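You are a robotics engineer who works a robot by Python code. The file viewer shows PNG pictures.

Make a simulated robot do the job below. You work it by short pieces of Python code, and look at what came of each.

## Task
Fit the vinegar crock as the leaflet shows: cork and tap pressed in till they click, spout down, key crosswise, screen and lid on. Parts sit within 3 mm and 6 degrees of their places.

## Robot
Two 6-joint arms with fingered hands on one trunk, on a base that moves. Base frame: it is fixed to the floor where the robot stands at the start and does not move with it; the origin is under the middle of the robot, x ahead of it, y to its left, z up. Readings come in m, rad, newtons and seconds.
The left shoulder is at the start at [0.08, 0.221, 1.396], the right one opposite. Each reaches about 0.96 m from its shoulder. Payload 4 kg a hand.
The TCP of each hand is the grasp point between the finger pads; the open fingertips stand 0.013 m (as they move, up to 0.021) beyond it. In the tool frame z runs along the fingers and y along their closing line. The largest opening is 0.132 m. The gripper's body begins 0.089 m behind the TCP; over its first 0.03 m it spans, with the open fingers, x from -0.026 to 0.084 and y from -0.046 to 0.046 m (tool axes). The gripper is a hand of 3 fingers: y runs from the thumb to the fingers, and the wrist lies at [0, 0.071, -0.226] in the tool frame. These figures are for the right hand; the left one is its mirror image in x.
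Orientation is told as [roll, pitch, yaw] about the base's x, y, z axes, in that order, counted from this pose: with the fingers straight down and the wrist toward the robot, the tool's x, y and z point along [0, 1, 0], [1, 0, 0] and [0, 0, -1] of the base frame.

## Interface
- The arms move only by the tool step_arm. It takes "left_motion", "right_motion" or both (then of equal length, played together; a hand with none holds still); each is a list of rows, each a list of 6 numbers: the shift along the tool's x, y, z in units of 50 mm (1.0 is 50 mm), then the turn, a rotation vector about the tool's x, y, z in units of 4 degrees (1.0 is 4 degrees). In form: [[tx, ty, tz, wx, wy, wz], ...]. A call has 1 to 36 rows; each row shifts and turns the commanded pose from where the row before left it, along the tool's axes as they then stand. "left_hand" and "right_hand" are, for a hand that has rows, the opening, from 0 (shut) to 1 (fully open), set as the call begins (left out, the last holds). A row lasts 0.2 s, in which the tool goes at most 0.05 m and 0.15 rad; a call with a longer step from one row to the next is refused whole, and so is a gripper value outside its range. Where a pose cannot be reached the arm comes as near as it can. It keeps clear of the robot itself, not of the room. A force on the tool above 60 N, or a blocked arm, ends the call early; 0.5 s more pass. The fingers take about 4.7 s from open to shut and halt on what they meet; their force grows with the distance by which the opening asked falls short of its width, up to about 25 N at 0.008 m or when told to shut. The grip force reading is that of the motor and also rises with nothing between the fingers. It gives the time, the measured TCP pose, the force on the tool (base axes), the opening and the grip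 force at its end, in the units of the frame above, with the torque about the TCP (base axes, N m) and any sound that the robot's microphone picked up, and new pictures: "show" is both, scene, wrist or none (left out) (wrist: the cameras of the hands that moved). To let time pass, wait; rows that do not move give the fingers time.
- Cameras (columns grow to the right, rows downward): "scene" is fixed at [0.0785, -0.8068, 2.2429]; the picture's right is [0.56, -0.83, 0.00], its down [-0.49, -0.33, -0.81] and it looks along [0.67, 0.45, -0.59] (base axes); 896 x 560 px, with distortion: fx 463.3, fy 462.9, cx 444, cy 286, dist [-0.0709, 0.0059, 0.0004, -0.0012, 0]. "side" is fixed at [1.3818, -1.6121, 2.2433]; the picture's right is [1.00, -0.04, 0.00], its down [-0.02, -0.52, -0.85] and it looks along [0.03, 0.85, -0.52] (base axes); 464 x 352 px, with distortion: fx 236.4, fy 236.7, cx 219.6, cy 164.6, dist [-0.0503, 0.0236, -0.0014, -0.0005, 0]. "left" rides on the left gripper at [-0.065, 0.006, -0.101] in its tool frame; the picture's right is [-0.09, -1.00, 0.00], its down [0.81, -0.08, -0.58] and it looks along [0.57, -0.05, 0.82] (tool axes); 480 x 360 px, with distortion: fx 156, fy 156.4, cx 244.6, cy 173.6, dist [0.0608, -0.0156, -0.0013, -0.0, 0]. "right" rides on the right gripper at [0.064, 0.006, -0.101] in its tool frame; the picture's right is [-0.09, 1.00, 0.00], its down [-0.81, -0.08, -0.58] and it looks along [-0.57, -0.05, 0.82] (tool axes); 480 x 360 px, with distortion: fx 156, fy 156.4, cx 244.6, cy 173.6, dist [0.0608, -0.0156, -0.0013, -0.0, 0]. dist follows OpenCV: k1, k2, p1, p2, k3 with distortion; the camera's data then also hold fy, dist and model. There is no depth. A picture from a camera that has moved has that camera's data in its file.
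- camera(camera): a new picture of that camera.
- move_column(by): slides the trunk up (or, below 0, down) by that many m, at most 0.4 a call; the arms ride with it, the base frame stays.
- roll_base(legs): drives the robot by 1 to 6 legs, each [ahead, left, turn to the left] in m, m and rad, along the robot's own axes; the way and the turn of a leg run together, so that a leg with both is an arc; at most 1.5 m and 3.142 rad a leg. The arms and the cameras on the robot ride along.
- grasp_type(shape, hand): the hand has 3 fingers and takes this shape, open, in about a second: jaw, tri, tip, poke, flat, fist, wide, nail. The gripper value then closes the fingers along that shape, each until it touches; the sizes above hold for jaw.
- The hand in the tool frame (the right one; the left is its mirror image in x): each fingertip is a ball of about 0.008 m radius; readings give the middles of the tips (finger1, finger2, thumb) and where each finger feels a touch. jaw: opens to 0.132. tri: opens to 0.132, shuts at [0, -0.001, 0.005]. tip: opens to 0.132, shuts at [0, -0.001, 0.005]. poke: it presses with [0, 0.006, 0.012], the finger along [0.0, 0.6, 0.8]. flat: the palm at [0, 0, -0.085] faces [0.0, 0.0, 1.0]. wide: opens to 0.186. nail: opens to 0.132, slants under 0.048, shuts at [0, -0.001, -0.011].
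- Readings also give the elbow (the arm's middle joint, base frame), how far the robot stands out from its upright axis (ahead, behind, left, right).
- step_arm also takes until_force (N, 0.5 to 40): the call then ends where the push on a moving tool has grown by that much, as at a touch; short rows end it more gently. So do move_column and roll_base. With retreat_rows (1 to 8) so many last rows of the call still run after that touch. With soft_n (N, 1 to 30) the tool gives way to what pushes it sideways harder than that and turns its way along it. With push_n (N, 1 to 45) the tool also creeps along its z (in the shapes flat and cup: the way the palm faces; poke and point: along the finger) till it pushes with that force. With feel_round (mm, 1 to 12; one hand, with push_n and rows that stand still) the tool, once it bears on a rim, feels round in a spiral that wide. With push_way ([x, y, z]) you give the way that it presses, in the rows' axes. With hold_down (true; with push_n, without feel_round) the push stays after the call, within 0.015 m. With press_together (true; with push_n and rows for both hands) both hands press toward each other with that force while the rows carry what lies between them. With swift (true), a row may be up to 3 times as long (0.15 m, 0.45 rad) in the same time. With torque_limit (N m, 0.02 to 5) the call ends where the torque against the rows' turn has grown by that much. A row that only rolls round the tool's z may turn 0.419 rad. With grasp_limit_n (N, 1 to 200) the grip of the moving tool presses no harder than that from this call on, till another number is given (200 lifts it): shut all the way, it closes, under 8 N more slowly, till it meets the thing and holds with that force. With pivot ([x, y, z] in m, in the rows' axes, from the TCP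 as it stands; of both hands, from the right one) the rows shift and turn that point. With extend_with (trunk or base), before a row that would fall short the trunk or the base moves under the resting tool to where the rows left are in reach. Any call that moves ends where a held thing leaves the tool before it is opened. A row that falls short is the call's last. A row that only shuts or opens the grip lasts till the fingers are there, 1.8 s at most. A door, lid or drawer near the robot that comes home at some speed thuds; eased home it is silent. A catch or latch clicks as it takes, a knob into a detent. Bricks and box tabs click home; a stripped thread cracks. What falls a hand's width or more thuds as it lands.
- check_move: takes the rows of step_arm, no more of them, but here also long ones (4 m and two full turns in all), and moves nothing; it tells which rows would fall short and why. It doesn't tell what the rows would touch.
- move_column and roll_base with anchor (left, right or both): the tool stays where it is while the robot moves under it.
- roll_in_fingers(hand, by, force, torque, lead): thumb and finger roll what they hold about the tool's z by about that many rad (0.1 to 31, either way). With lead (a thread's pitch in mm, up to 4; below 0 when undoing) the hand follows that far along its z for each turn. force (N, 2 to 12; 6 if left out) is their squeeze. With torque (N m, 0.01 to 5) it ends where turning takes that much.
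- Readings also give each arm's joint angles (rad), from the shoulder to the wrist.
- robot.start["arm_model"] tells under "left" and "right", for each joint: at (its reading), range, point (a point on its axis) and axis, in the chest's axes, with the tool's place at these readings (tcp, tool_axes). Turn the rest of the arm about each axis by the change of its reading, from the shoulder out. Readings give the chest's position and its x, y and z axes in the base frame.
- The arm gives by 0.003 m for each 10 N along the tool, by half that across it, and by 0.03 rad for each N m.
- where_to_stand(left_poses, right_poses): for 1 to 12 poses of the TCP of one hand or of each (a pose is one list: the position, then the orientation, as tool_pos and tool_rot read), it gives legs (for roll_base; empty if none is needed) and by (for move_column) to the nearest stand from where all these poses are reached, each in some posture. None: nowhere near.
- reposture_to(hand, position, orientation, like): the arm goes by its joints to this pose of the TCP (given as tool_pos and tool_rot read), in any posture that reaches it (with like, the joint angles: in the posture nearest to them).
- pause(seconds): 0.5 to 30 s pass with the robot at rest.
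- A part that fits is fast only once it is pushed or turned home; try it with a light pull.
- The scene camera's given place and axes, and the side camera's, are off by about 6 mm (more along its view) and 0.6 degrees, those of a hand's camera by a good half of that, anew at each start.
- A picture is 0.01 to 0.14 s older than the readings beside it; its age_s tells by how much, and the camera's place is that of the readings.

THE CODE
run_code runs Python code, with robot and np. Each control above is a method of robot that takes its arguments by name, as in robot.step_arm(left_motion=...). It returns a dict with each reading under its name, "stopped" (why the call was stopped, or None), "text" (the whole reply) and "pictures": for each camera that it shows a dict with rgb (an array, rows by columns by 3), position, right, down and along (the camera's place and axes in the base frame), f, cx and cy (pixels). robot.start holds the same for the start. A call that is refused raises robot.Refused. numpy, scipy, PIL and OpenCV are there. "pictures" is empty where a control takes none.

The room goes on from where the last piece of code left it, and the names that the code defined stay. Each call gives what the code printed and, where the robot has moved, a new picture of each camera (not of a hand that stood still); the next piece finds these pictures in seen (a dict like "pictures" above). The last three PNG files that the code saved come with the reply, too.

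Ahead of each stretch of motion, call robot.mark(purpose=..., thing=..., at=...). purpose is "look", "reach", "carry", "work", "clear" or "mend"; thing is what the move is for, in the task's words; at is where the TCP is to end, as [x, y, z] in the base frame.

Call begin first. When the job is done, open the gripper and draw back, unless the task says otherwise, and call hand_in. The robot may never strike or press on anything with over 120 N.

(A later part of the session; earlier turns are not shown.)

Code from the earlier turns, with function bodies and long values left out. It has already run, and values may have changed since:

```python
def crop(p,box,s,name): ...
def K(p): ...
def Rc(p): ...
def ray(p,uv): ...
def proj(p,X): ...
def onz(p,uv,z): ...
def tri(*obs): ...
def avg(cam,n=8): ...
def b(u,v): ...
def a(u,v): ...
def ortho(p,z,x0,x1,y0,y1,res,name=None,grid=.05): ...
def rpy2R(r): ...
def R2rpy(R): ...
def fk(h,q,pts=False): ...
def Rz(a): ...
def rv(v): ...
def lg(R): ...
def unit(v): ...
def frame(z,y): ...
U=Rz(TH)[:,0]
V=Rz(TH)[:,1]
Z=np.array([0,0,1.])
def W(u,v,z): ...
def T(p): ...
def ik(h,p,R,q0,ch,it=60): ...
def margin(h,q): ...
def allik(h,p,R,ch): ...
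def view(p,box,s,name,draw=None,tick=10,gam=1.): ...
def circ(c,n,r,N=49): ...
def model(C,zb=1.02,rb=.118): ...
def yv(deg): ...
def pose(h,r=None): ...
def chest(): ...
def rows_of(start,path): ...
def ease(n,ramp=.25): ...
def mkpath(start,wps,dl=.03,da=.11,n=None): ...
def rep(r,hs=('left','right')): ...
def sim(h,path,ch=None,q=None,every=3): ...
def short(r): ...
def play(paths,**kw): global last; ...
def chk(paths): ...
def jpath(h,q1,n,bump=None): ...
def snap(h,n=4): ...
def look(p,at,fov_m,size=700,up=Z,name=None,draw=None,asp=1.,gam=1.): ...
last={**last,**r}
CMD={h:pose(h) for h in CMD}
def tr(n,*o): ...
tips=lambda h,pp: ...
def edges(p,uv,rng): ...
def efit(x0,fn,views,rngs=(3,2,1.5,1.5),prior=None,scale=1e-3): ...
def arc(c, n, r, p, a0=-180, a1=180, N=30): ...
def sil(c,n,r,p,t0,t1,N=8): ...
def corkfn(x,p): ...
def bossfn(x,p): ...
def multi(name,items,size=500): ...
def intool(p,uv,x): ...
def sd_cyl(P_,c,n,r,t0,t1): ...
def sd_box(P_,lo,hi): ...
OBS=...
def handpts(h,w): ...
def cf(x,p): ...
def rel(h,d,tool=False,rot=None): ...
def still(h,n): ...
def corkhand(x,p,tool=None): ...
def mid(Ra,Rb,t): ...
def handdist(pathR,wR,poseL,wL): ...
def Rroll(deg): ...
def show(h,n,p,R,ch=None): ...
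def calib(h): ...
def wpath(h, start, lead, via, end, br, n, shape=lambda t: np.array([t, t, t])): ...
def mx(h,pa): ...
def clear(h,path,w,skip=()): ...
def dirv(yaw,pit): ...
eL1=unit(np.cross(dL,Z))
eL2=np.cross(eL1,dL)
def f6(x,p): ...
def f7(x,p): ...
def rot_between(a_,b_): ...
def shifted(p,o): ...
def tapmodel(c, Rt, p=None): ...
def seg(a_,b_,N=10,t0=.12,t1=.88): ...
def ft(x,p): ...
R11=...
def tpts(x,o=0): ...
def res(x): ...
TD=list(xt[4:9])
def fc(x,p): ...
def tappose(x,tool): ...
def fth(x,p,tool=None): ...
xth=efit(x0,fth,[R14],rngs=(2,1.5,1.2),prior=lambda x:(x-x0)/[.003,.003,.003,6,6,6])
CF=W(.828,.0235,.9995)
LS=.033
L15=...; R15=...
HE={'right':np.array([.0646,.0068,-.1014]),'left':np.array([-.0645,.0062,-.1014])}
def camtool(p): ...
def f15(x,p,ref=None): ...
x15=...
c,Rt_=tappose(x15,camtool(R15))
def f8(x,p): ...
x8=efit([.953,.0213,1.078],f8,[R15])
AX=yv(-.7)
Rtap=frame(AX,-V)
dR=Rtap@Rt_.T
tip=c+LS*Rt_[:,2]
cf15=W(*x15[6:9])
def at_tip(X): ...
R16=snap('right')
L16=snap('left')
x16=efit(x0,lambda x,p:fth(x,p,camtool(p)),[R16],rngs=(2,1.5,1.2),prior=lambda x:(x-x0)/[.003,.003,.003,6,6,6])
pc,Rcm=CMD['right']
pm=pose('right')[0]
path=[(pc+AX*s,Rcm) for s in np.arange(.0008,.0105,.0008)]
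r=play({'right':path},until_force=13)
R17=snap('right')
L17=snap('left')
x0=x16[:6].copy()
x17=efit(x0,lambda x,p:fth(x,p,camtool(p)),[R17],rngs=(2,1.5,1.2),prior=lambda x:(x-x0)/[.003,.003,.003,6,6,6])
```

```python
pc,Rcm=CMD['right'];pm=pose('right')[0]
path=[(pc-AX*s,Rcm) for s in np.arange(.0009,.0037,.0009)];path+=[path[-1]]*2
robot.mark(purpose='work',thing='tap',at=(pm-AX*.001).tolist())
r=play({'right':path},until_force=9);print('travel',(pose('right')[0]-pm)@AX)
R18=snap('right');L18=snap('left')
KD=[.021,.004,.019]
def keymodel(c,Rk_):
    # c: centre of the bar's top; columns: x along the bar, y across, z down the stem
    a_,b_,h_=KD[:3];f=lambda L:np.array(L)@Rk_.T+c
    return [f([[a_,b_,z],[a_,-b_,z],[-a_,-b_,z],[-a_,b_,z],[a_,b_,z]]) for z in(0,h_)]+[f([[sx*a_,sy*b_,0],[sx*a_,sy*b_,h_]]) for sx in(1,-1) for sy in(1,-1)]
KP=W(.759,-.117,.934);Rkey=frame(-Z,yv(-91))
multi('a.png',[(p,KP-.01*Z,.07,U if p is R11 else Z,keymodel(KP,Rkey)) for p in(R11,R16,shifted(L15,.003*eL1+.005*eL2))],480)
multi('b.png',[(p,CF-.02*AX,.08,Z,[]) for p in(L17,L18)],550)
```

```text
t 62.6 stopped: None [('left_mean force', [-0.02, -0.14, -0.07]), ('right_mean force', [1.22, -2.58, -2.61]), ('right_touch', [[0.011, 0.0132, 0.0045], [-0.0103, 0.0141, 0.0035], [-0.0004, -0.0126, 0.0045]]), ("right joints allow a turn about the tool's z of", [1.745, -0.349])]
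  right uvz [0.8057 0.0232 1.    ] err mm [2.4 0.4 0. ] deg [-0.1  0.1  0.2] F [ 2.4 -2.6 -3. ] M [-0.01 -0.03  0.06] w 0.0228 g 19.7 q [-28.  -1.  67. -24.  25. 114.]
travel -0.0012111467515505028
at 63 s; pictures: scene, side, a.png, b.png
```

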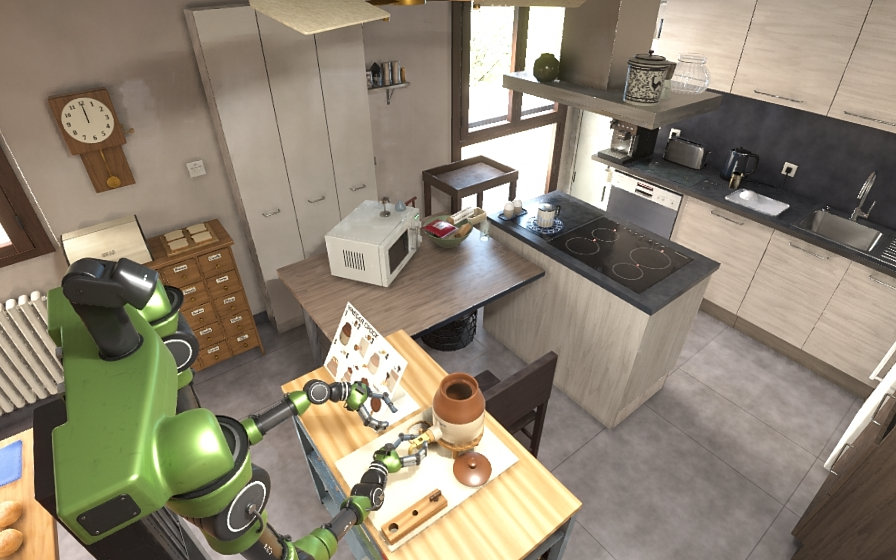

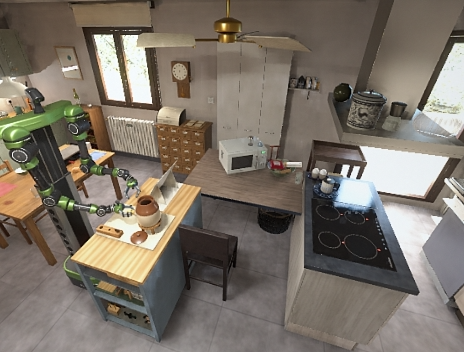

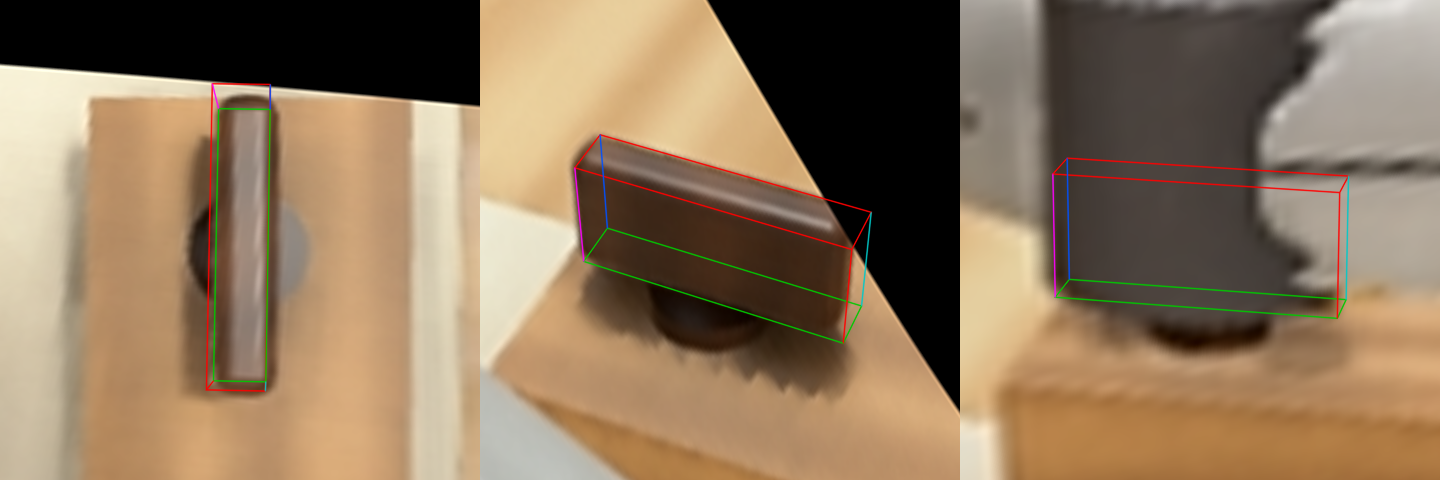

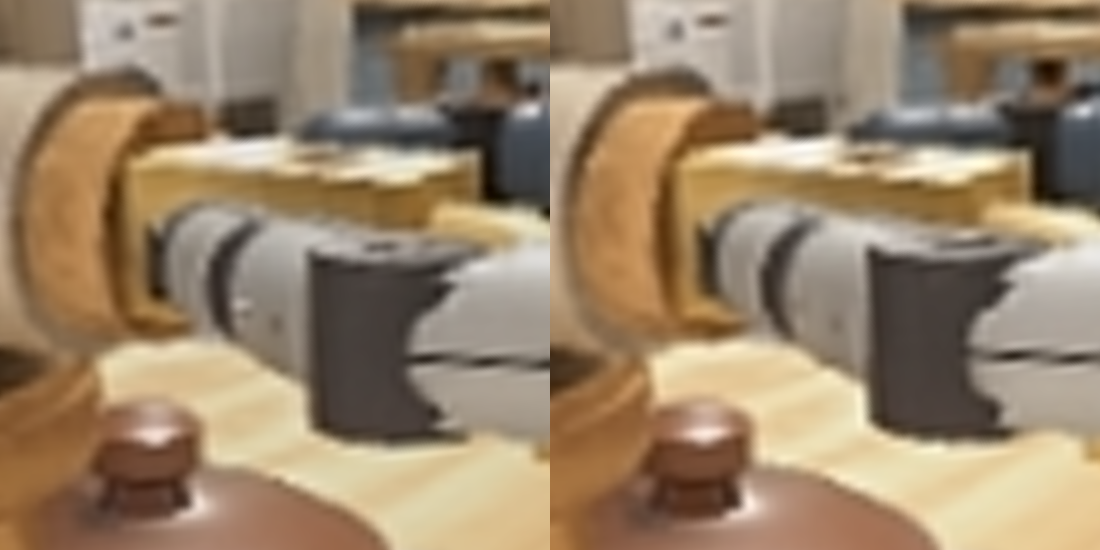

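```python
CF=W(.831,.024,1.001);BO=CF+.014*AX;CC=W(.952,.0225,0)
OBS['tap']=lambda P_:np.minimum(sd_box(P_,(.785,.011,.988),(.831,.038,1.014)),sd_box(P_,(.757,.017,.97),(.786,.032,1.009)))
KP=W(.7585,-.1178,.934)
al=np.radians(18)
RkL=frame(-Z*np.cos(al)+yv(-1)*np.sin(al),yv(-91))
gK=KP-Z*.009-RkL[:,2]*.005
pc,Rcm=CMD['right'];backR=(W(.665,.028,.995),Rcm)
pRb=mkpath(CMD['right'],[backR],n=7);qb_=sim('right',pRb,every=9);clear('right',pRb,.05)
hovK=(gK+Z*.035-U*.006,RkL)
Rl=CMD['left'][1]
pL=mkpath(CMD['left'],[(W(.765,.03,1.07),mid(Rl,RkL,.5)),(W(.755,-.085,1.03),mid(Rl,RkL,.85)),hovK],da=.11)
sim('left',pL,every=2);clear('left',pL,.046)
def armpts(h,q):
    cp,cR=chest();PP=fk(h,q,True)[2]@cR.T+cp
    return np.vstack([np.c_[np.linspace(PP[i],PP[j],7),np.full(7,rad)] for i,j,rad in((1,3,.06),(3,4,.06),(4,5,.045))])
def both(pR,wR,pL,wL):
    n=max(len(pR),len(pL));pR=pR+[pR[-1]]*(n-len(pR));pL=pL+[pL[-1]]*(n-len(pL));q={h:np.array(last[h+'_joint angles']) for h in CMD};out=[]
    for a_,b_ in zip(pR,pL):
        S=[]
        for h,(p,R),w in(('right',a_,wR),('left',b_,wL)):
            q[h],_=ik(h,p,R,q[h],chest());Hp=handpts(h,w);S.append(np.vstack([np.c_[Hp[:,:3]@R.T+p,Hp[:,3]],armpts(h,q[h])]))
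        d=np.linalg.norm(S[0][:,None,:3]-S[1][None,:,:3],axis=2)-S[0][:,3][:,None]-S[1][:,3][None];out.append((d.min(),)+tuple(int(i) for i in np.unravel_index(d.argmin(),d.shape)))
    i=int(np.argmin([o[0] for o in out]));print('arms apart',round(out[i][0]*1e3),'row',i,out[i][1:]);return out[i][0]
both([backR],.05,pL+[(gK,RkL)],.046)
RkI=Rz(np.radians(-89.7))@RkL
show('left','keyin',W(.805,.024,1.04),RkI);show('left','keyup',gK+Z*.035,RkL)
clear('left',[(W(.805,.024,1.035+dz),RkI) for dz in(0,.02,.04)],.03)
chk({'right':pRb})
```

```text
0 [0.793 0.023 1.   ] wrist [ 0.565 -0.038  1.003] elbow [ 0.3  -0.18  1.17] [-29.  -2.  68. -21.  25. 111.] 0.0000
6 [0.665 0.028 0.995] wrist [ 0.437 -0.033  0.998] elbow [ 0.23 -0.24  1.18] [-46. -16.  81.  19.  27.  75.] 0.0000
margin 49.7 max step 8.8
clear right {'boss': (39, 0, 30), 'cork': (27, 0, 30), 'tap': (10, 0, 30)}
0 [0.756 0.12  1.061] wrist [0.593 0.254 1.167] elbow [0.25 0.25 1.18] [   2.  -11.  106.   31.  -31. -142.] 0.0000
2 [0.759 0.105 1.066] wrist [0.592 0.218 1.19 ] elbow [0.25 0.25 1.18] [  -5.  -11.  110.    5.  -35. -116.] 0.0001
4 [0.762 0.077 1.069] wrist [0.596 0.154 1.219] elbow [0.27 0.25 1.17] [-16.  -8. 112. -21. -50. -89.] 0.0000
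6 [0.764 0.042 1.07 ] wrist [0.607 0.082 1.242] elbow [0.31 0.24 1.17] [-27.  -2. 110. -34. -69. -77.] 0.0001
8 [ 0.764 -0.005  1.065] wrist [ 0.624 -0.     1.255] elbow [0.35 0.2  1.18] [-36.   7. 101. -41. -86. -68.] 0.0000
10 [ 0.758 -0.064  1.043] wrist [ 0.642 -0.093  1.247] elbow [0.4  0.14 1.21] [-43.  18.  85. -44. -99. -58.] 0.0000
12 [ 0.753 -0.101  1.01 ] wrist [ 0.663 -0.155  1.222] elbow [0.43 0.1  1.24] [ -46.   28.   66.  -42. -104.  -48.] 0.0000
14 [ 0.751 -0.116  0.973] wrist [ 0.677 -0.182  1.187] elbow [0.45 0.07 1.27] [ -47.   35.   48.  -39. -101.  -39.] 0.0000
15 [ 0.751 -0.118  0.965] wrist [ 0.68  -0.187  1.179] elbow [0.46 0.06 1.28] [ -47.   37.   43.  -38. -100.  -37.] 0.0000
margin 11.3 max step 15.3
clear left {'rack': (35, 15, 15), 'key': (23, 15, 15), 'leaflet': (32, 0, 37), 'tap': (33, 9, 30)}
arms apart 69 row 16 (0, 45)
left keyin [([-18, 15, 90, 2, -62, -155], 16), ([-18, 15, 90, -178, 62, 25], -14)]
left keyup [([-47, 38, 41, -38, -99, -36], 15), ([-47, 38, 41, 142, 99, 144], 15)]
clear left {'crock': (10, 0, 39), 'boss': (10, 0, 31), 'cork': (4, 0, 30), 'tap': (5, 0, 15)}
check: every row is in reach
at 63 s; pictures: scene, side
```

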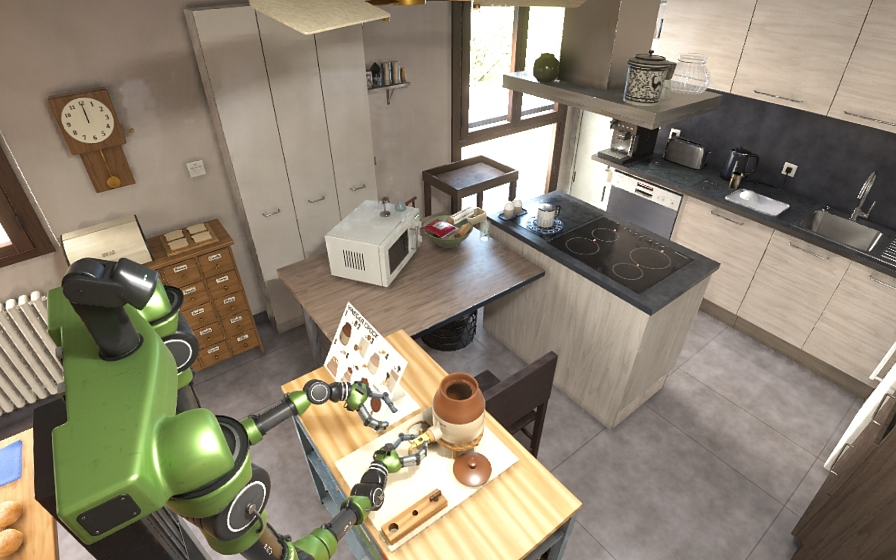

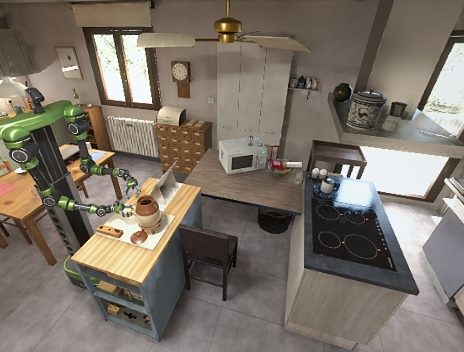

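```python
pc,Rcm=CMD['right'];pm=pose('right')[0]
r=play({'right':[(pc-AX*.0013,Rcm)]*3});tv=(pose('right')[0]-pm)@AX;print('travel',tv,T(r['right_mean force']))
if T(r['right_mean force'])[0]>2.5:
    backR=(W(.68,.026,.997),Rcm)
    robot.mark(purpose='clear',thing='tap',at=backR[0].tolist())
    r=play({'right':still('right',1)},right_hand=.048/.132)
    r=play({'right':mkpath(CMD['right'],[backR],n=7)})
    R19=snap('right');L19=snap('left')
    if r['ok'] and both([backR],.05,pL+[(gK,RkL)],.046)>.03 and chk({'left':pL}):
        robot.mark(purpose='reach',thing='key',at=gK.tolist())
        r=play({'left':pL},left_hand=.032/.132)
        R20=snap('right');L20=snap('left')
        multi('b.png',[(L20,KP,.1,Z,keymodel(KP,Rkey)+tips('left',L20)),(R20,KP+.01*Z,.1,Z,keymodel(KP,Rkey))],650)
    multi('a.png',[(p,CF-.03*AX,.12,Z,[]) for p in(R19,L19)],650)
```

```text
t 63.3 stopped: None [('left_mean force', [-0.05, -0.24, -0.14]), ('right_mean force', [4.4, -3.09, -3.16]), ('right_touch', [[0.0108, 0.0128, 0.0039], [-0.0102, 0.014, 0.0044], [0.0002, -0.0123, 0.0045]]), ("right joints allow a turn about the tool's z of", [1.745, -0.349])]
  right uvz [0.8054 0.0233 1.0001] err mm [3.3 0.5 0.1] deg [-0.1  0.1  0.2] F [ 5.2 -1.6 -3.3] M [-0.05 -0.02  0.09] w 0.0226 g 20.0 q [-28.  -1.  67. -24.  25. 114.]
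travel -0.0003498602151281986 [ 5.1663 -1.4892 -3.16  ]
t 65.8 stopped: None [('left_mean force', [0.29, -0.08, -0.21]), ('right_mean force', [0.39, -0.56, -0.69]), ("right joints allow a turn about the tool's z of", [1.571, -0.349])]
  right uvz [0.8052 0.0233 1.0002] err mm [3.1 0.5 0.2] deg [-0.1 -0.1  0.1] F [ 0.  -0.3 -0.2] M [ 0.01 -0.03  0.  ] w 0.0485 g 0.0 q [-28.  -1.  67. -23.  26. 114.]
t 67.6 stopped: None [("right joints allow a turn about the tool's z of", [2.269, -0.175])]
  right uvz [0.6825 0.0269 0.9992] err mm [2.5 0.9 2.2] deg [ 0.3 -0.1 -0. ] F [-0.5 -0.1 -0.3] M [-0.03 -0.01  0.04] w 0.0488 g 0.0 q [-43. -15.  80.  12.  26.  81.]
arms apart 58 row 13 (0, 39)
check: every row is in reach
t 72.1 stopped: None [("left joints allow a turn about the tool's z of", [2.094, -3.84])]
  left uvz [ 0.749  -0.1143  0.9634] err mm [-1.9  3.5 -1.4] deg [ 0.2 -0.1 -0.3] F [ 0.1 -0.6 -0.1] M [-0.02  0.03 -0.02] w 0.0311 g 0.0 q [ -47.   36.   45.  -39. -101.  -37.]
at 72 s; pictures: scene, right, left, side, b.png, a.png
```

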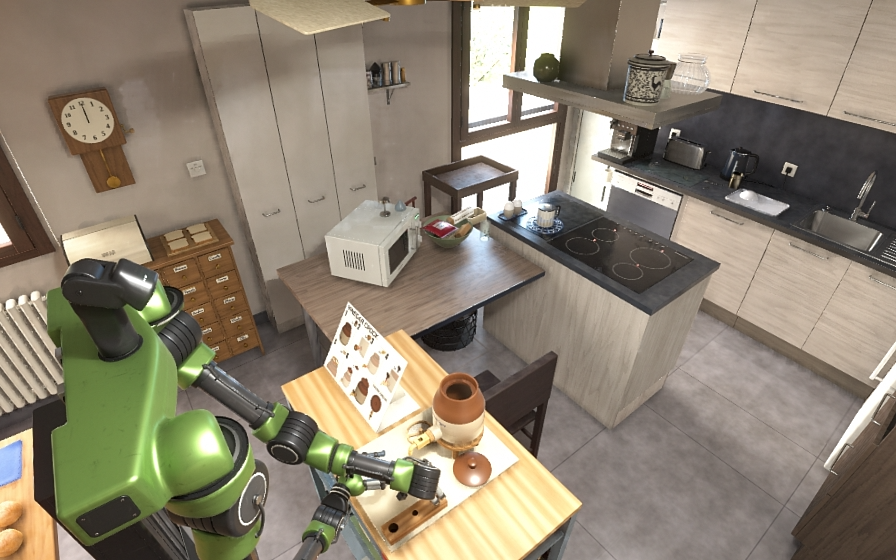

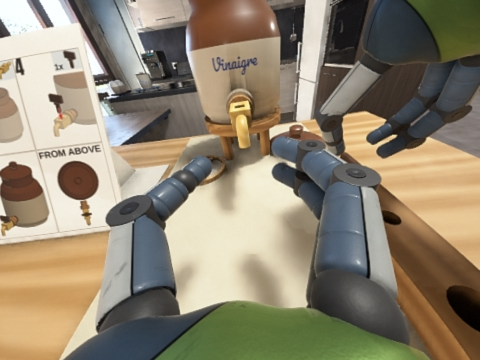

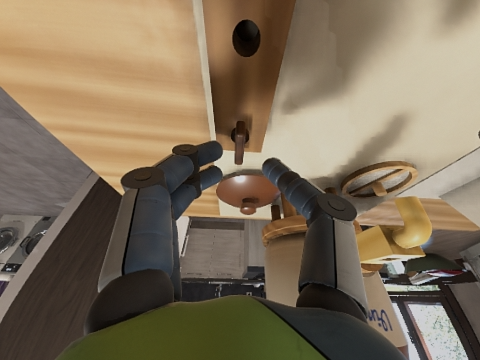

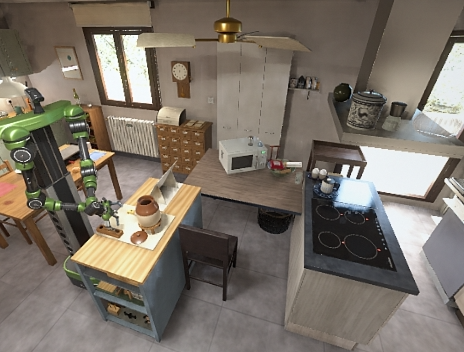

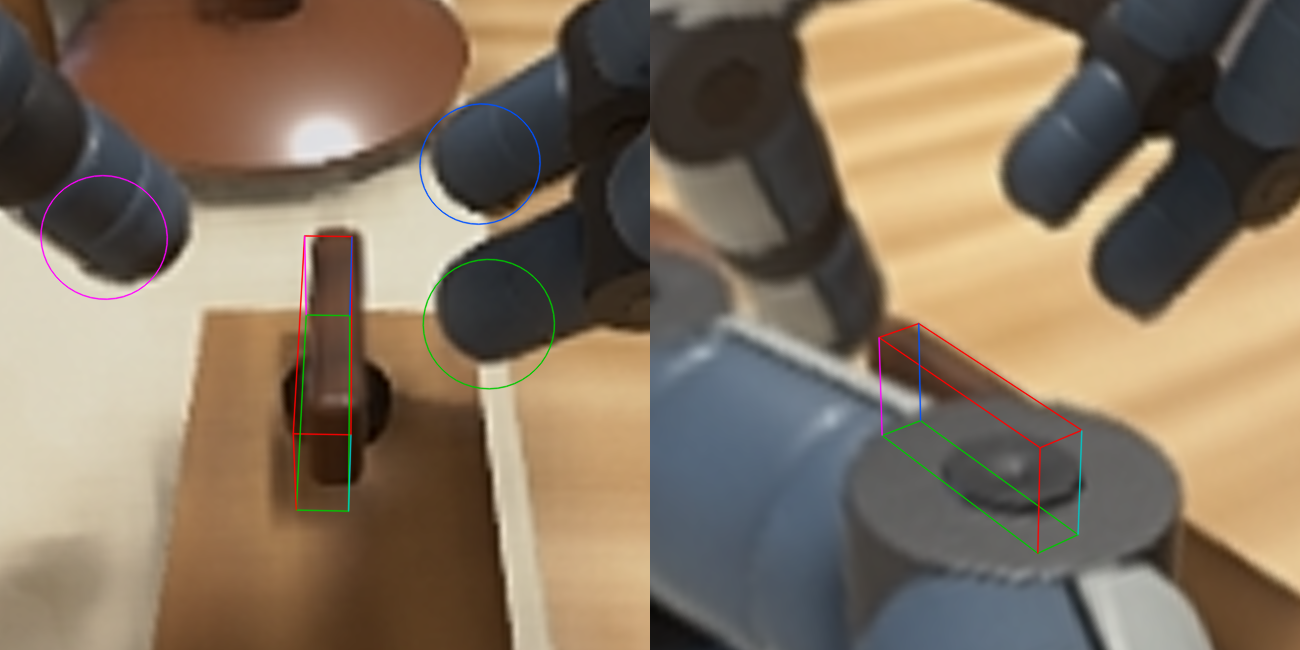

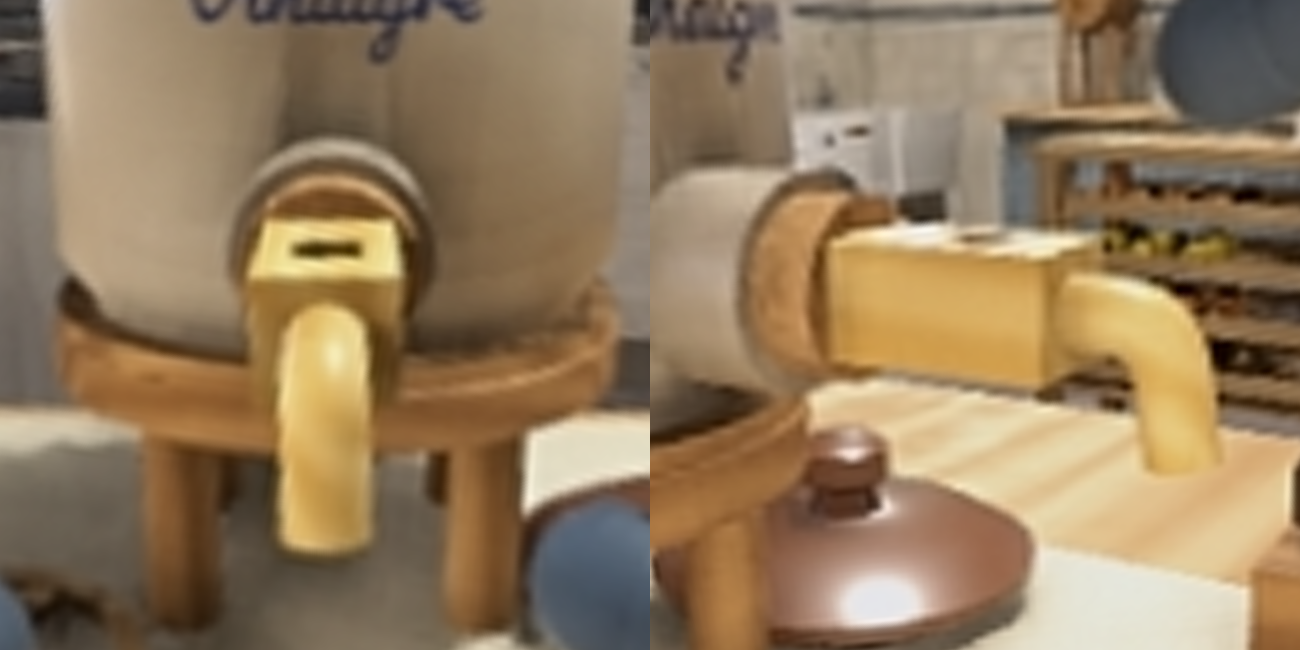

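```python
err=pose('left')[0]-CMD['left'][0]
RkL=frame(-Z*np.cos(al)+yv(0)*np.sin(al),yv(-90))
gK=W(.7588,-.1182,.9345)-Z*.008-RkL[:,2]*.005
tg=(gK-.7*err,RkL)
robot.mark(purpose='reach',thing='key',at=gK.tolist())
r=play({'left':mkpath(CMD['left'],[tg],n=5)});print('off',T(pose('left')[0]-gK),r['left_fingertips'])
R21=snap('right');L21=snap('left')
multi('b.png',[(L21,KP,.09,Z,keymodel(KP,Rkey)+tips('left',L21)),(R21,KP+.01*Z,.1,Z,keymodel(KP,Rkey))],650)
```

```text
t 73.6 stopped: None [("left joints allow a turn about the tool's z of", [2.269, -0.175])]
  left uvz [ 0.7555 -0.1198  0.9289] err mm [-3.2  0.9 -3.3] deg [ 0.3 -0.1 -0.2] F [0.3 0.4 0.5] M [-0.02 -0.03  0.02] w 0.0311 g 0.2 q [-47.  44.  23. -38. -91. -28.]
off [-0.0018 -0.0016 -0.0024] [[-0.012, 0.024, 0.0049], [0.0121, 0.024, 0.0052], [-0.0006, -0.0251, 0.0052]]
at 74 s; pictures: scene, left, side, b.png
```

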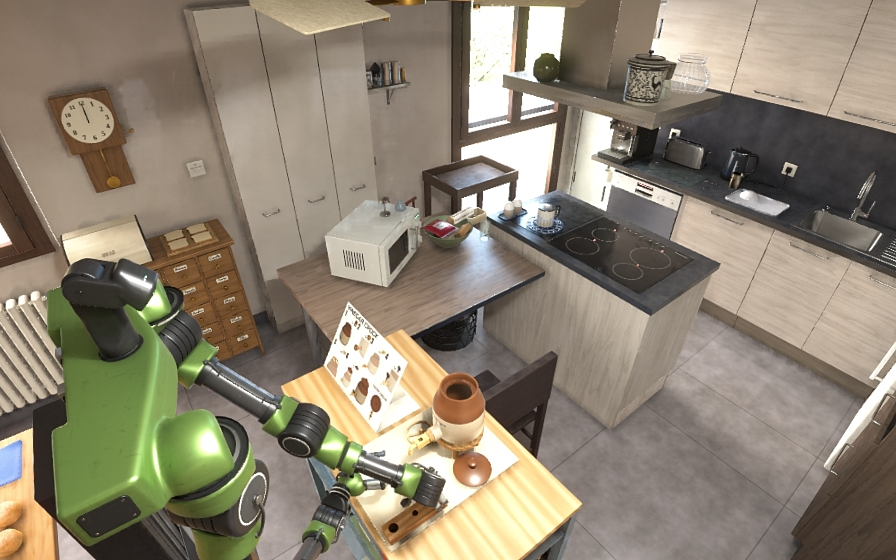

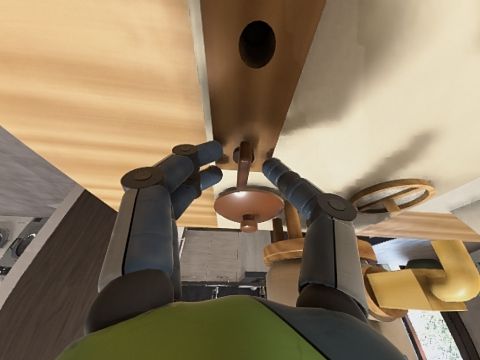

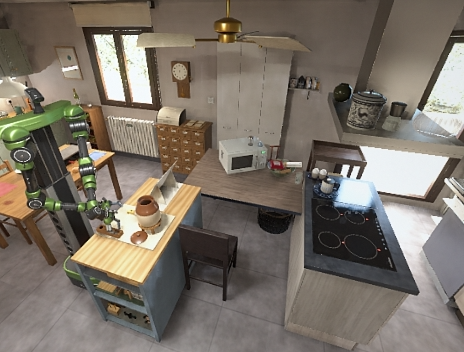

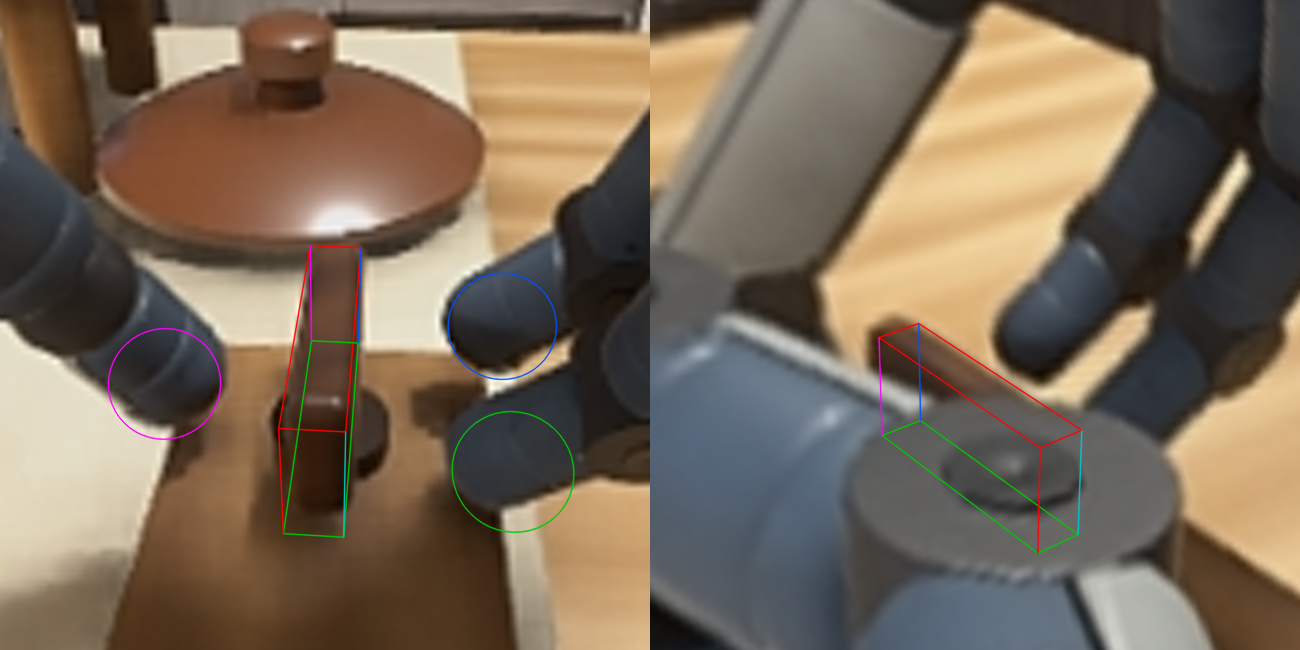

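```python
tg=rel('left',W(.002,.0003,.0012))
r=play({'left':[tg]*7},left_hand=0.,grasp_limit_n=12);print(r.get('left_touch'),r['left_fingertips'])
L22=snap('left')
if r.get('left_touch') and len(r['left_touch'])==3 and r['left_finger_force']>7:
    robot.mark(purpose='carry',thing='key',at=W(.805,.024,1.035).tolist())
    r=play({'left':mkpath(CMD['left'],[rel('left',Z*.04-U*.002)],n=6)});print(r.get('left_touch'),r['left_fingertips'])
R23=snap('right');L23=snap('left');d_=L23['tool'][0]-L22['tool'][0]
multi('a.png',[(L22,KP,.08,Z,[]),(L23,KP+d_,.08,Z,[]),(R23,KP+d_-.015*Z,.1,Z,[])],480)
```

```text
t 75.1 stopped: None [('left_mean force', [0.13, -0.13, 0.34]), ('left_touch', [[-0.0111, 0.0059, 0.0058], [0.0111, 0.0047, 0.0041], [-0.0001, -0.0042, 0.0041]]), ('right_mean force', [-0.11, -0.11, -0.22]), ("left joints allow a turn about the tool's z of", [2.269, -0.175])]
  left uvz [ 0.7587 -0.118   0.9302] err mm [-2.   2.3 -3.2] deg [ 0.3  0.  -0.2] F [ 0.4  0.6 -0.9] M [-0.01  0.01  0.02] w 0.0046 g 11.7 q [-47.  45.  22. -38. -90. -28.]
[[-0.0111, 0.0059, 0.0058], [0.0111, 0.0047, 0.0041], [-0.0001, -0.0042, 0.0041]] [[-0.0126, 0.0108, 0.005], [0.0118, 0.0109, 0.0047], [0.0001, -0.0097, 0.0043]]
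t 76.7 stopped: None [('left_touch', [[-0.0117, 0.0055, 0.0068], [0.0109, 0.0048, 0.0044], [0.0002, -0.0047, 0.0045]]), ("left joints allow a turn about the tool's z of", [2.094, -3.84])]
  left uvz [ 0.7552 -0.1178  0.9714] err mm [-3.4  2.5 -2. ] deg [ 0.3  0.  -0.2] F [ 0.1 -0.1 -0.1] M [-0.02 -0.03  0.  ] w 0.0047 g 12.1 q [ -47.   38.   43.  -39. -101.  -37.]
[[-0.0117, 0.0055, 0.0068], [0.0109, 0.0048, 0.0044], [0.0002, -0.0047, 0.0045]] [[-0.0126, 0.0108, 0.005], [0.0118, 0.0109, 0.0047], [0.0001, -0.0097, 0.0043]]
at 77 s; pictures: scene, left, side, a.png
```

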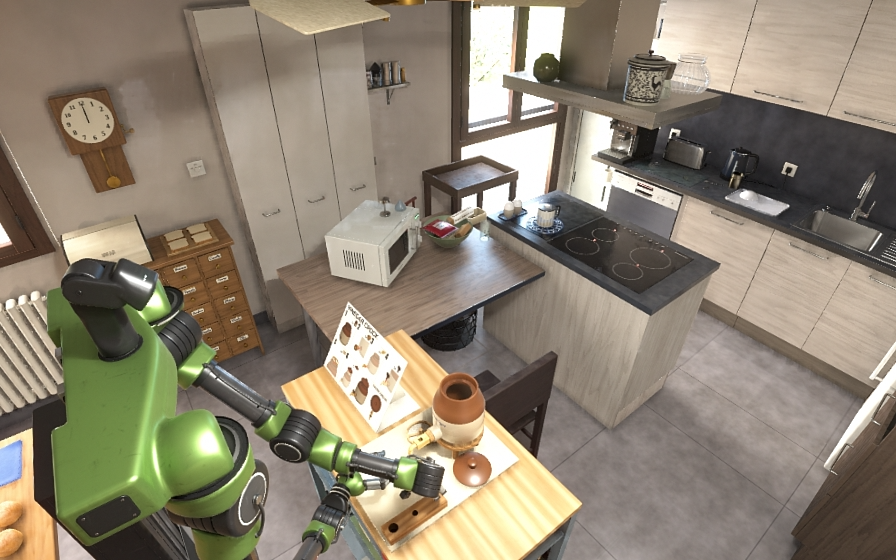

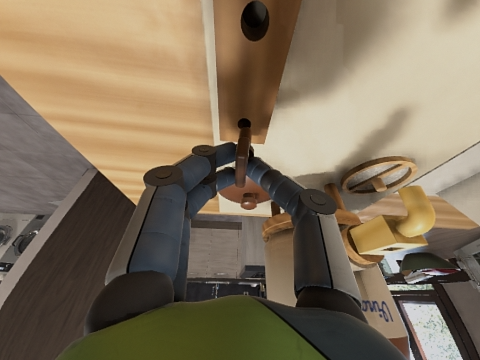

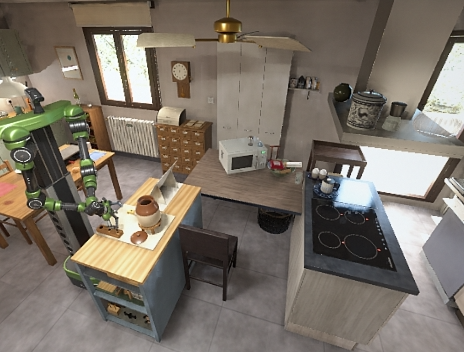

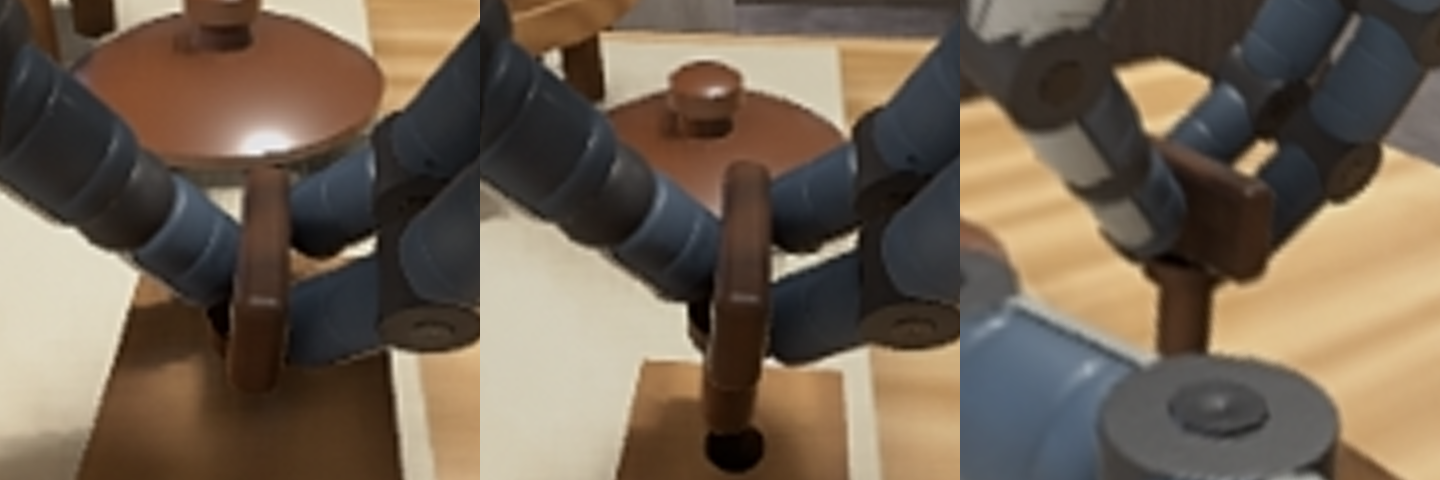

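```python
KH=CF-.0256*AX+Z*.012
RkI=Rz(np.radians(-90.5))@RkL
hovI=(KH+Z*.054+W(.001,-.002,0),RkI)
pL=mkpath(CMD['left'],[(W(.765,-.085,1.025),mid(RkL,RkI,.25)),(W(.787,-.025,1.068),mid(RkL,RkI,.7)),hovI],da=.11)
sim('left',pL,every=4);c_=clear('left',pL,.005);a_=both([CMD['right']],.05,pL,.005)
tipk=RkL.T@(-Z*.045);Pk=np.array([p+R@tipk for p,R in pL]);print('tip clear',(OBS['tap'](Pk)*1e3).round())
if c_>.008 and a_>.02 and chk({'left':pL}):
    robot.mark(purpose='carry',thing='key',at=(KH+Z*.021).tolist())
    r=play({'left':pL});print(r.get('left_touch'))
    R24=snap('right');L24=snap('left')
    multi('a.png',[(p,KH+.025*Z,.11,Z,tapmodel(CF,Rtap)) for p in(R24,L24)],700)
```

```text
0 [ 0.759 -0.118  0.978] wrist [ 0.687 -0.186  1.192] elbow [0.46 0.06 1.28] [ -47.   37.   45.  -39. -101.  -39.] 0.0002
4 [ 0.764 -0.088  1.022] wrist [ 0.674 -0.129  1.237] elbow [0.43 0.11 1.23] [-44.  26.  72. -44. -97. -66.] 0.0000
8 [ 0.776 -0.052  1.057] wrist [ 0.677 -0.052  1.271] elbow [0.41 0.15 1.21] [-37.  18.  88. -37. -84. -95.] 0.0000
12 [ 0.791 -0.014  1.068] wrist [0.701 0.027 1.283] elbow [0.41 0.18 1.2 ] [ -27.   15.   95.  -20.  -71. -125.] 0.0000
16 [0.805 0.019 1.067] wrist [0.733 0.088 1.282] elbow [0.42 0.2  1.2 ] [ -19.   16.   94.   -0.  -66. -153.] 0.0000
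17 [0.806 0.022 1.067] wrist [0.736 0.093 1.282] elbow [0.42 0.2  1.2 ] [ -18.   16.   93.    1.  -66. -155.] 0.0002
margin 13.6 max step 8.4
clear left {'crock': (16, 17, 39), 'boss': (40, 17, 30), 'rack': (48, 0, 15), 'key': (24, 0, 15), 'cork': (38, 17, 30), 'tap': (37, 17, 15)}
arms apart 73 row 4 (57, 75)
tip clear [140. 133. 125. 113. 102.  92.  82.  73.  64.  55.  46.  37.  27.  17.
  10.   8.   8.   8.]
check: every row is in reach
t 80.7 stopped: None [('left_touch', [[-0.0103, 0.005, 0.0056], [0.0104, 0.0048, 0.0047], [-0.0003, -0.0036, 0.0036]]), ("left joints allow a turn about the tool's z of", [0.175, -1.571])]
  left uvz [0.8054 0.0242 1.0656] err mm [-1.   1.9 -1.4] deg [ 0.2  0.1 -0.1] F [ 0.3 -0.1 -0.2] M [0.02 0.05 0.05] w 0.0048 g 11.6 q [ -18.   16.   94.    1.  -67. -155.]
[[-0.0103, 0.005, 0.0056], [0.0104, 0.0048, 0.0047], [-0.0003, -0.0036, 0.0036]]
at 81 s; pictures: scene, left, side, a.png
```

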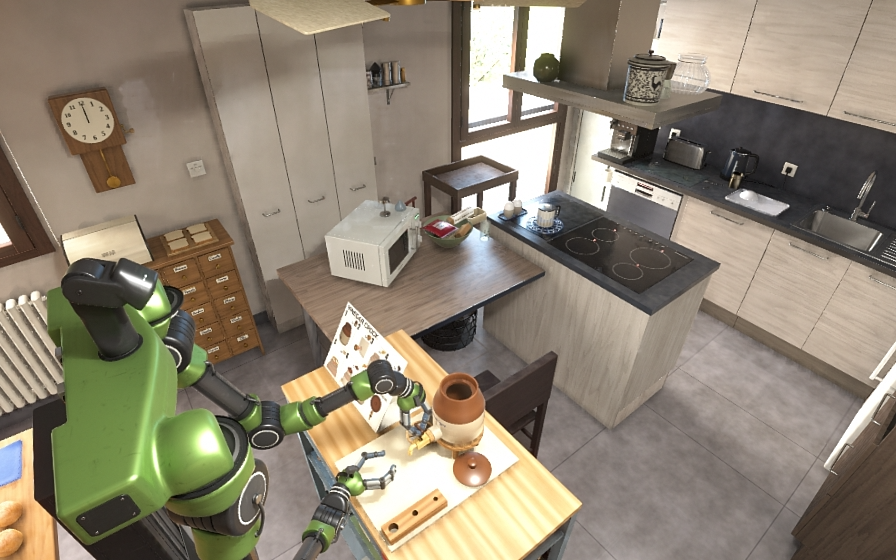

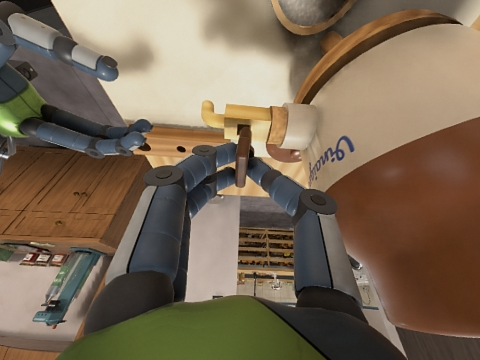

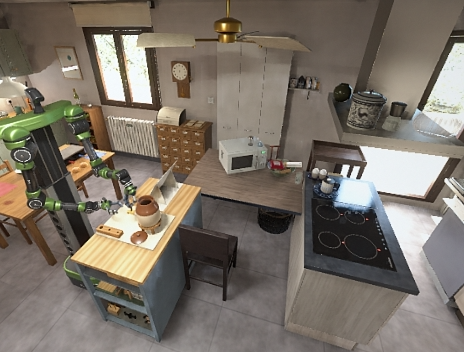

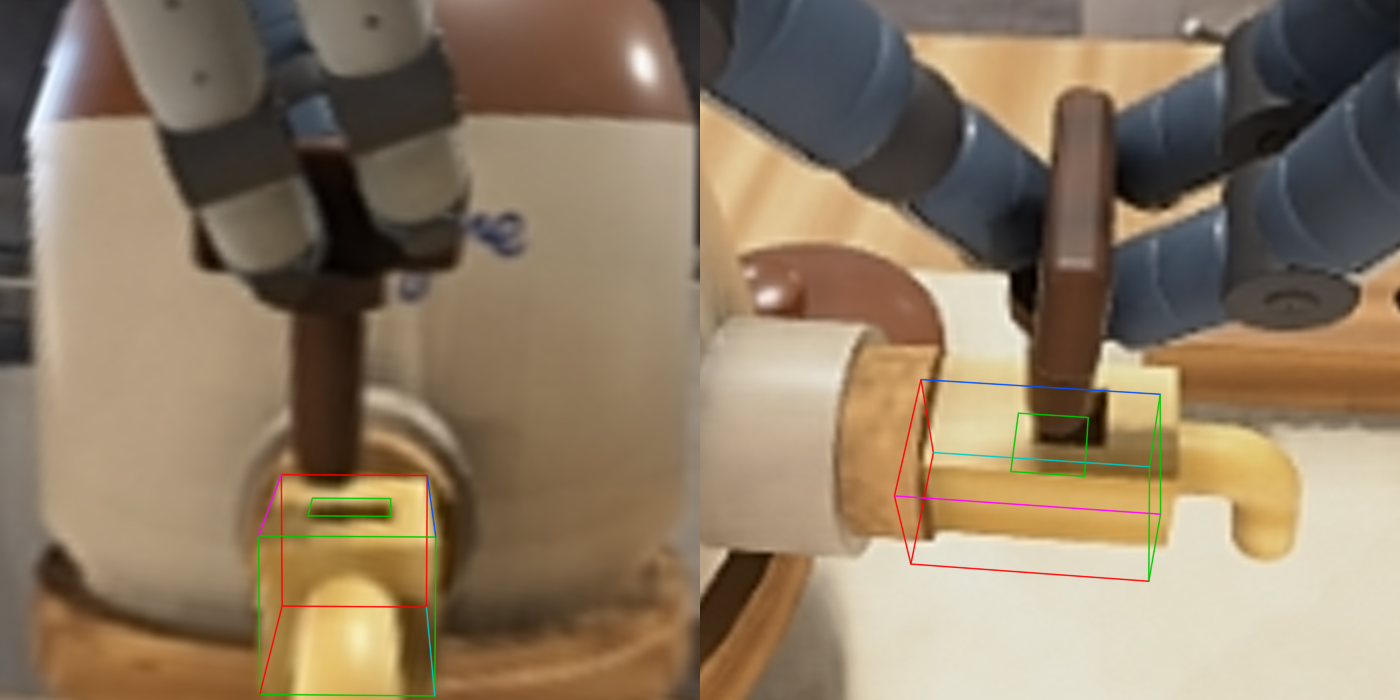

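```python
def keypose(x): return W(*x[:3]),rv(W(*np.radians(x[3:6])))@frame(-Z,-AX)
def fk24(x,p,tipvis=True):
    c,Rk_=keypose(x);ct=W(*x[6:9]);Rt=rv(W(*np.radians(x[9:12])))@Rtap;a_,b_,h_,rs=x[15:19];hx,hy,Lb,zk,k=TD;zk=-zk
    if p['h']=='left': o=W(*x[12:15]);c=c+o;ct=ct+o
    f=lambda L:np.array(L)@Rk_.T+c;g=lambda L:np.array(L)@Rt.T+ct;n=Rk_[:,2]
    if p['h']=='right':
        return sil(c,n,rs,p,.028,.046,14)+[f(seg([-a_,b_,0],[a_,b_,0],4,.42,.56)-[0,2*b_,0]),f(seg([-a_,b_,h_],[a_,b_,h_],5,.78,.95)),f(seg([-a_,0,0],[-a_,0,h_],4,.6,.9)),f(seg([a_,0,0],[a_,0,h_],3,.7,.9)),
           g(seg([hx,hy,-Lb],[hx,-hy,-Lb],14)),g(seg([hx,hy,0],[hx,-hy,0],6,.1,.4)),g(seg([hx,hy,-Lb],[hx,hy,0],6)),g(seg([hx,-hy,-Lb],[hx,-hy,0],6)),g(seg([hx,hy,-Lb],[-hx,hy,-Lb],8)),g(seg([hx,-hy,-Lb],[-hx,-hy,-Lb],8))]
    return sil(c,n,rs,p,.04,.046,4)+[f(seg([-a_,s*b_,.001],[a_,s*b_,.001],14)) for s in(1,-1)]+[f(seg([-a_,s*b_,0],[-a_,s*b_,h_],8)) for s in(1,-1)]+[g(seg([hx,-hy,0],[hx,-hy,-Lb],20)),g(seg([-hx,-hy,0],[-hx,-hy,-Lb],20)),g(seg([hx,-hy,-Lb],[hx,hy,-Lb],8)),g(seg([hx,-k,zk-k],[hx,k,zk-k],6)),g(seg([hx,-k,zk-k],[hx,-k,zk+k],8)),g(seg([hx,-hy,-Lb],[-hx,-hy,-Lb],5,.4))]
x0=np.array([.8055,.0275,1.068,0,0,0,.831,.024,1.001,0,0,0,-.003,-.002,.003,.02,.004,.018,.0055])
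sg=np.array([.005]*3+[5]*3+[.002]*3+[3]*3+[.005]*3+[.001,.0005,.001,.0005])
x24=efit(x0,fk24,[R24,L24],rngs=(2.5,2,1.5,1.2),prior=lambda x:(x-x0)/sg)
multi('a.png',[(p,KH+.025*Z,.1,Z,fk24(x24,p)) for p in(R24,L24)],700)
ck,Rk_=keypose(x24);Rt24=rv(W(*np.radians(x24[9:12])))@Rtap;hole=W(*x24[6:9])+Rt24@[TD[0],0,-TD[3]]
print('tip-hole',T(ck+.05*Rk_[:,2]-hole))
```

```text
fit [ 0.8047  0.0277  1.0692  0.5103 -3.694   0.4051  0.8305  0.024   1.0005
 -0.4487 -0.7286  0.1881 -0.0032 -0.0091 -0.0028  0.0212  0.0047  0.0182
  0.0057] sd [0.001  0.0003 0.0002 0.5213 0.3396 0.3399 0.001  0.0003 0.0003 0.5411
 0.3768 0.3628 0.001  0.0011 0.0018 0.0002 0.0001 0.0003 0.0001] med res 0.19
tip-hole [0.0032 0.0039 0.0072]
at 81 s; pictures: a.png
```

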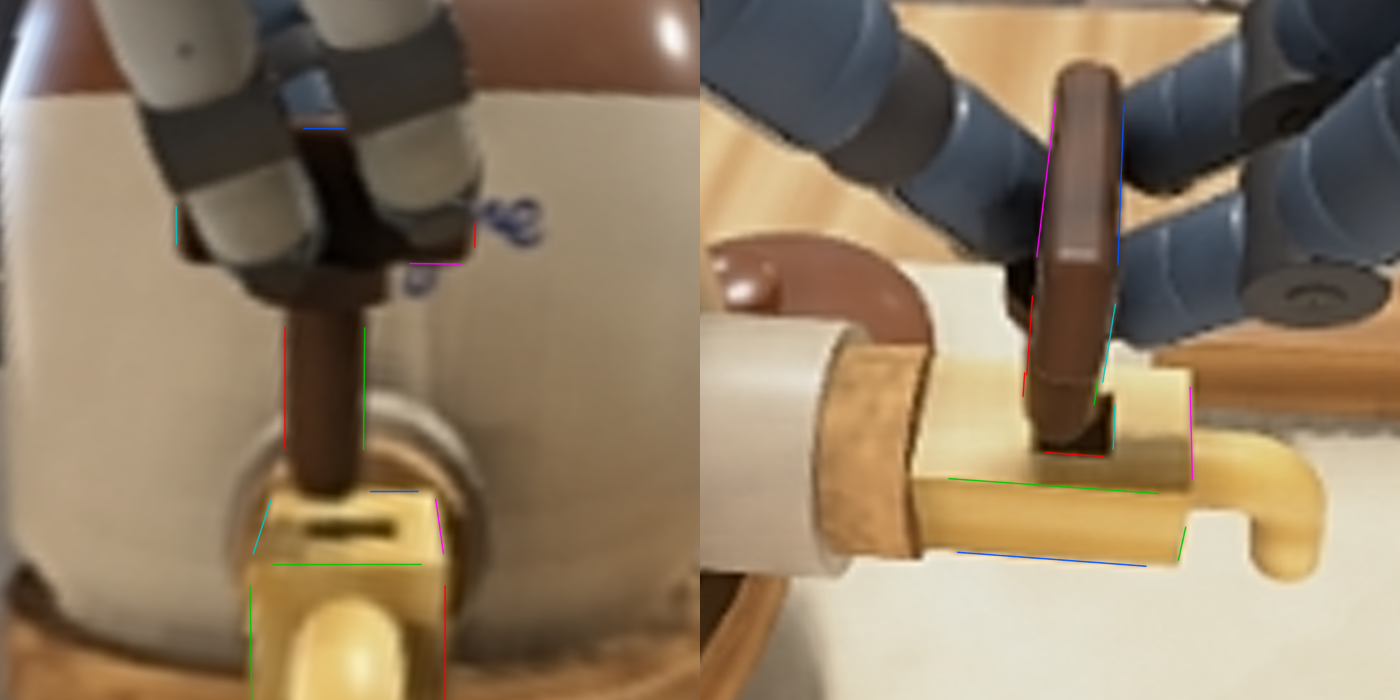

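```python
dR=rv(W(*np.radians([-.7,2.7,-.2])))
tip=ck+.052*Rk_[:,2];pm,Rm=pose('left');pc,Rcm=CMD['left']
sh=W(-.0026,-.0038,-.0025)
tg=(tip+sh+dR@(pm-tip)+(pc-pm),dR@Rcm)
r=play({'left':mkpath(CMD['left'],[tg],n=2)});print('moved',T(pose('left')[0]-pm),'asked',T(tg[0]-pc))
R25=snap('right');L25=snap('left')
x0=x24.copy();x0[:3]=T(pose('left')[0]+dR@(ck-pm));x0[3:6]+=[-.7,2.7,-.2]
x25=efit(x0,fk24,[R25,L25],rngs=(2,1.5,1.2),prior=lambda x:(x-x0)/sg)
multi('a.png',[(p,KH+.02*Z,.08,Z,fk24(x25,p)) for p in(R25,L25)],700)
ck,Rk_=keypose(x25);Rt24=rv(W(*np.radians(x25[9:12])))@Rtap;hole=W(*x25[6:9])+Rt24@[TD[0],0,-TD[3]]
print('tip-hole',T(ck+.052*Rk_[:,2]-hole))
```

```text
t 82.4 stopped: None [('left_touch', [[-0.0106, 0.0054, 0.0058], [0.0109, 0.0053, 0.0048], [-0.0004, -0.0044, 0.0046]]), ("left joints allow a turn about the tool's z of", [0.175, -1.571])]
  left uvz [0.8042 0.0224 1.0632] err mm [-1.8  3.2 -1.4] deg [ 0.  -0.1 -0.2] F [ 0.1  0.1 -0.2] M [0.   0.   0.02] w 0.0048 g 11.6 q [ -18.   17.   92.    3.  -68. -155.]
moved [-0.0012 -0.0019 -0.0024] asked [-0.0003 -0.0032 -0.0024]
fit [ 0.8046  0.0258  1.0665 -1.0641 -0.6986  0.0777  0.8301  0.024   1.0003
 -0.5221 -0.4625  0.3417 -0.004  -0.0098 -0.0022  0.021   0.0047  0.0186
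  0.0057] sd [0.0009 0.0003 0.0002 0.5901 0.3557 0.3567 0.0009 0.0003 0.0003 0.4796
 0.407  0.3812 0.0009 0.0009 0.0014 0.0002 0.0001 0.0004 0.0001] med res 0.19
tip-hole [0.0009 0.0005 0.0024]
at 82 s; pictures: scene, side, a.png
```

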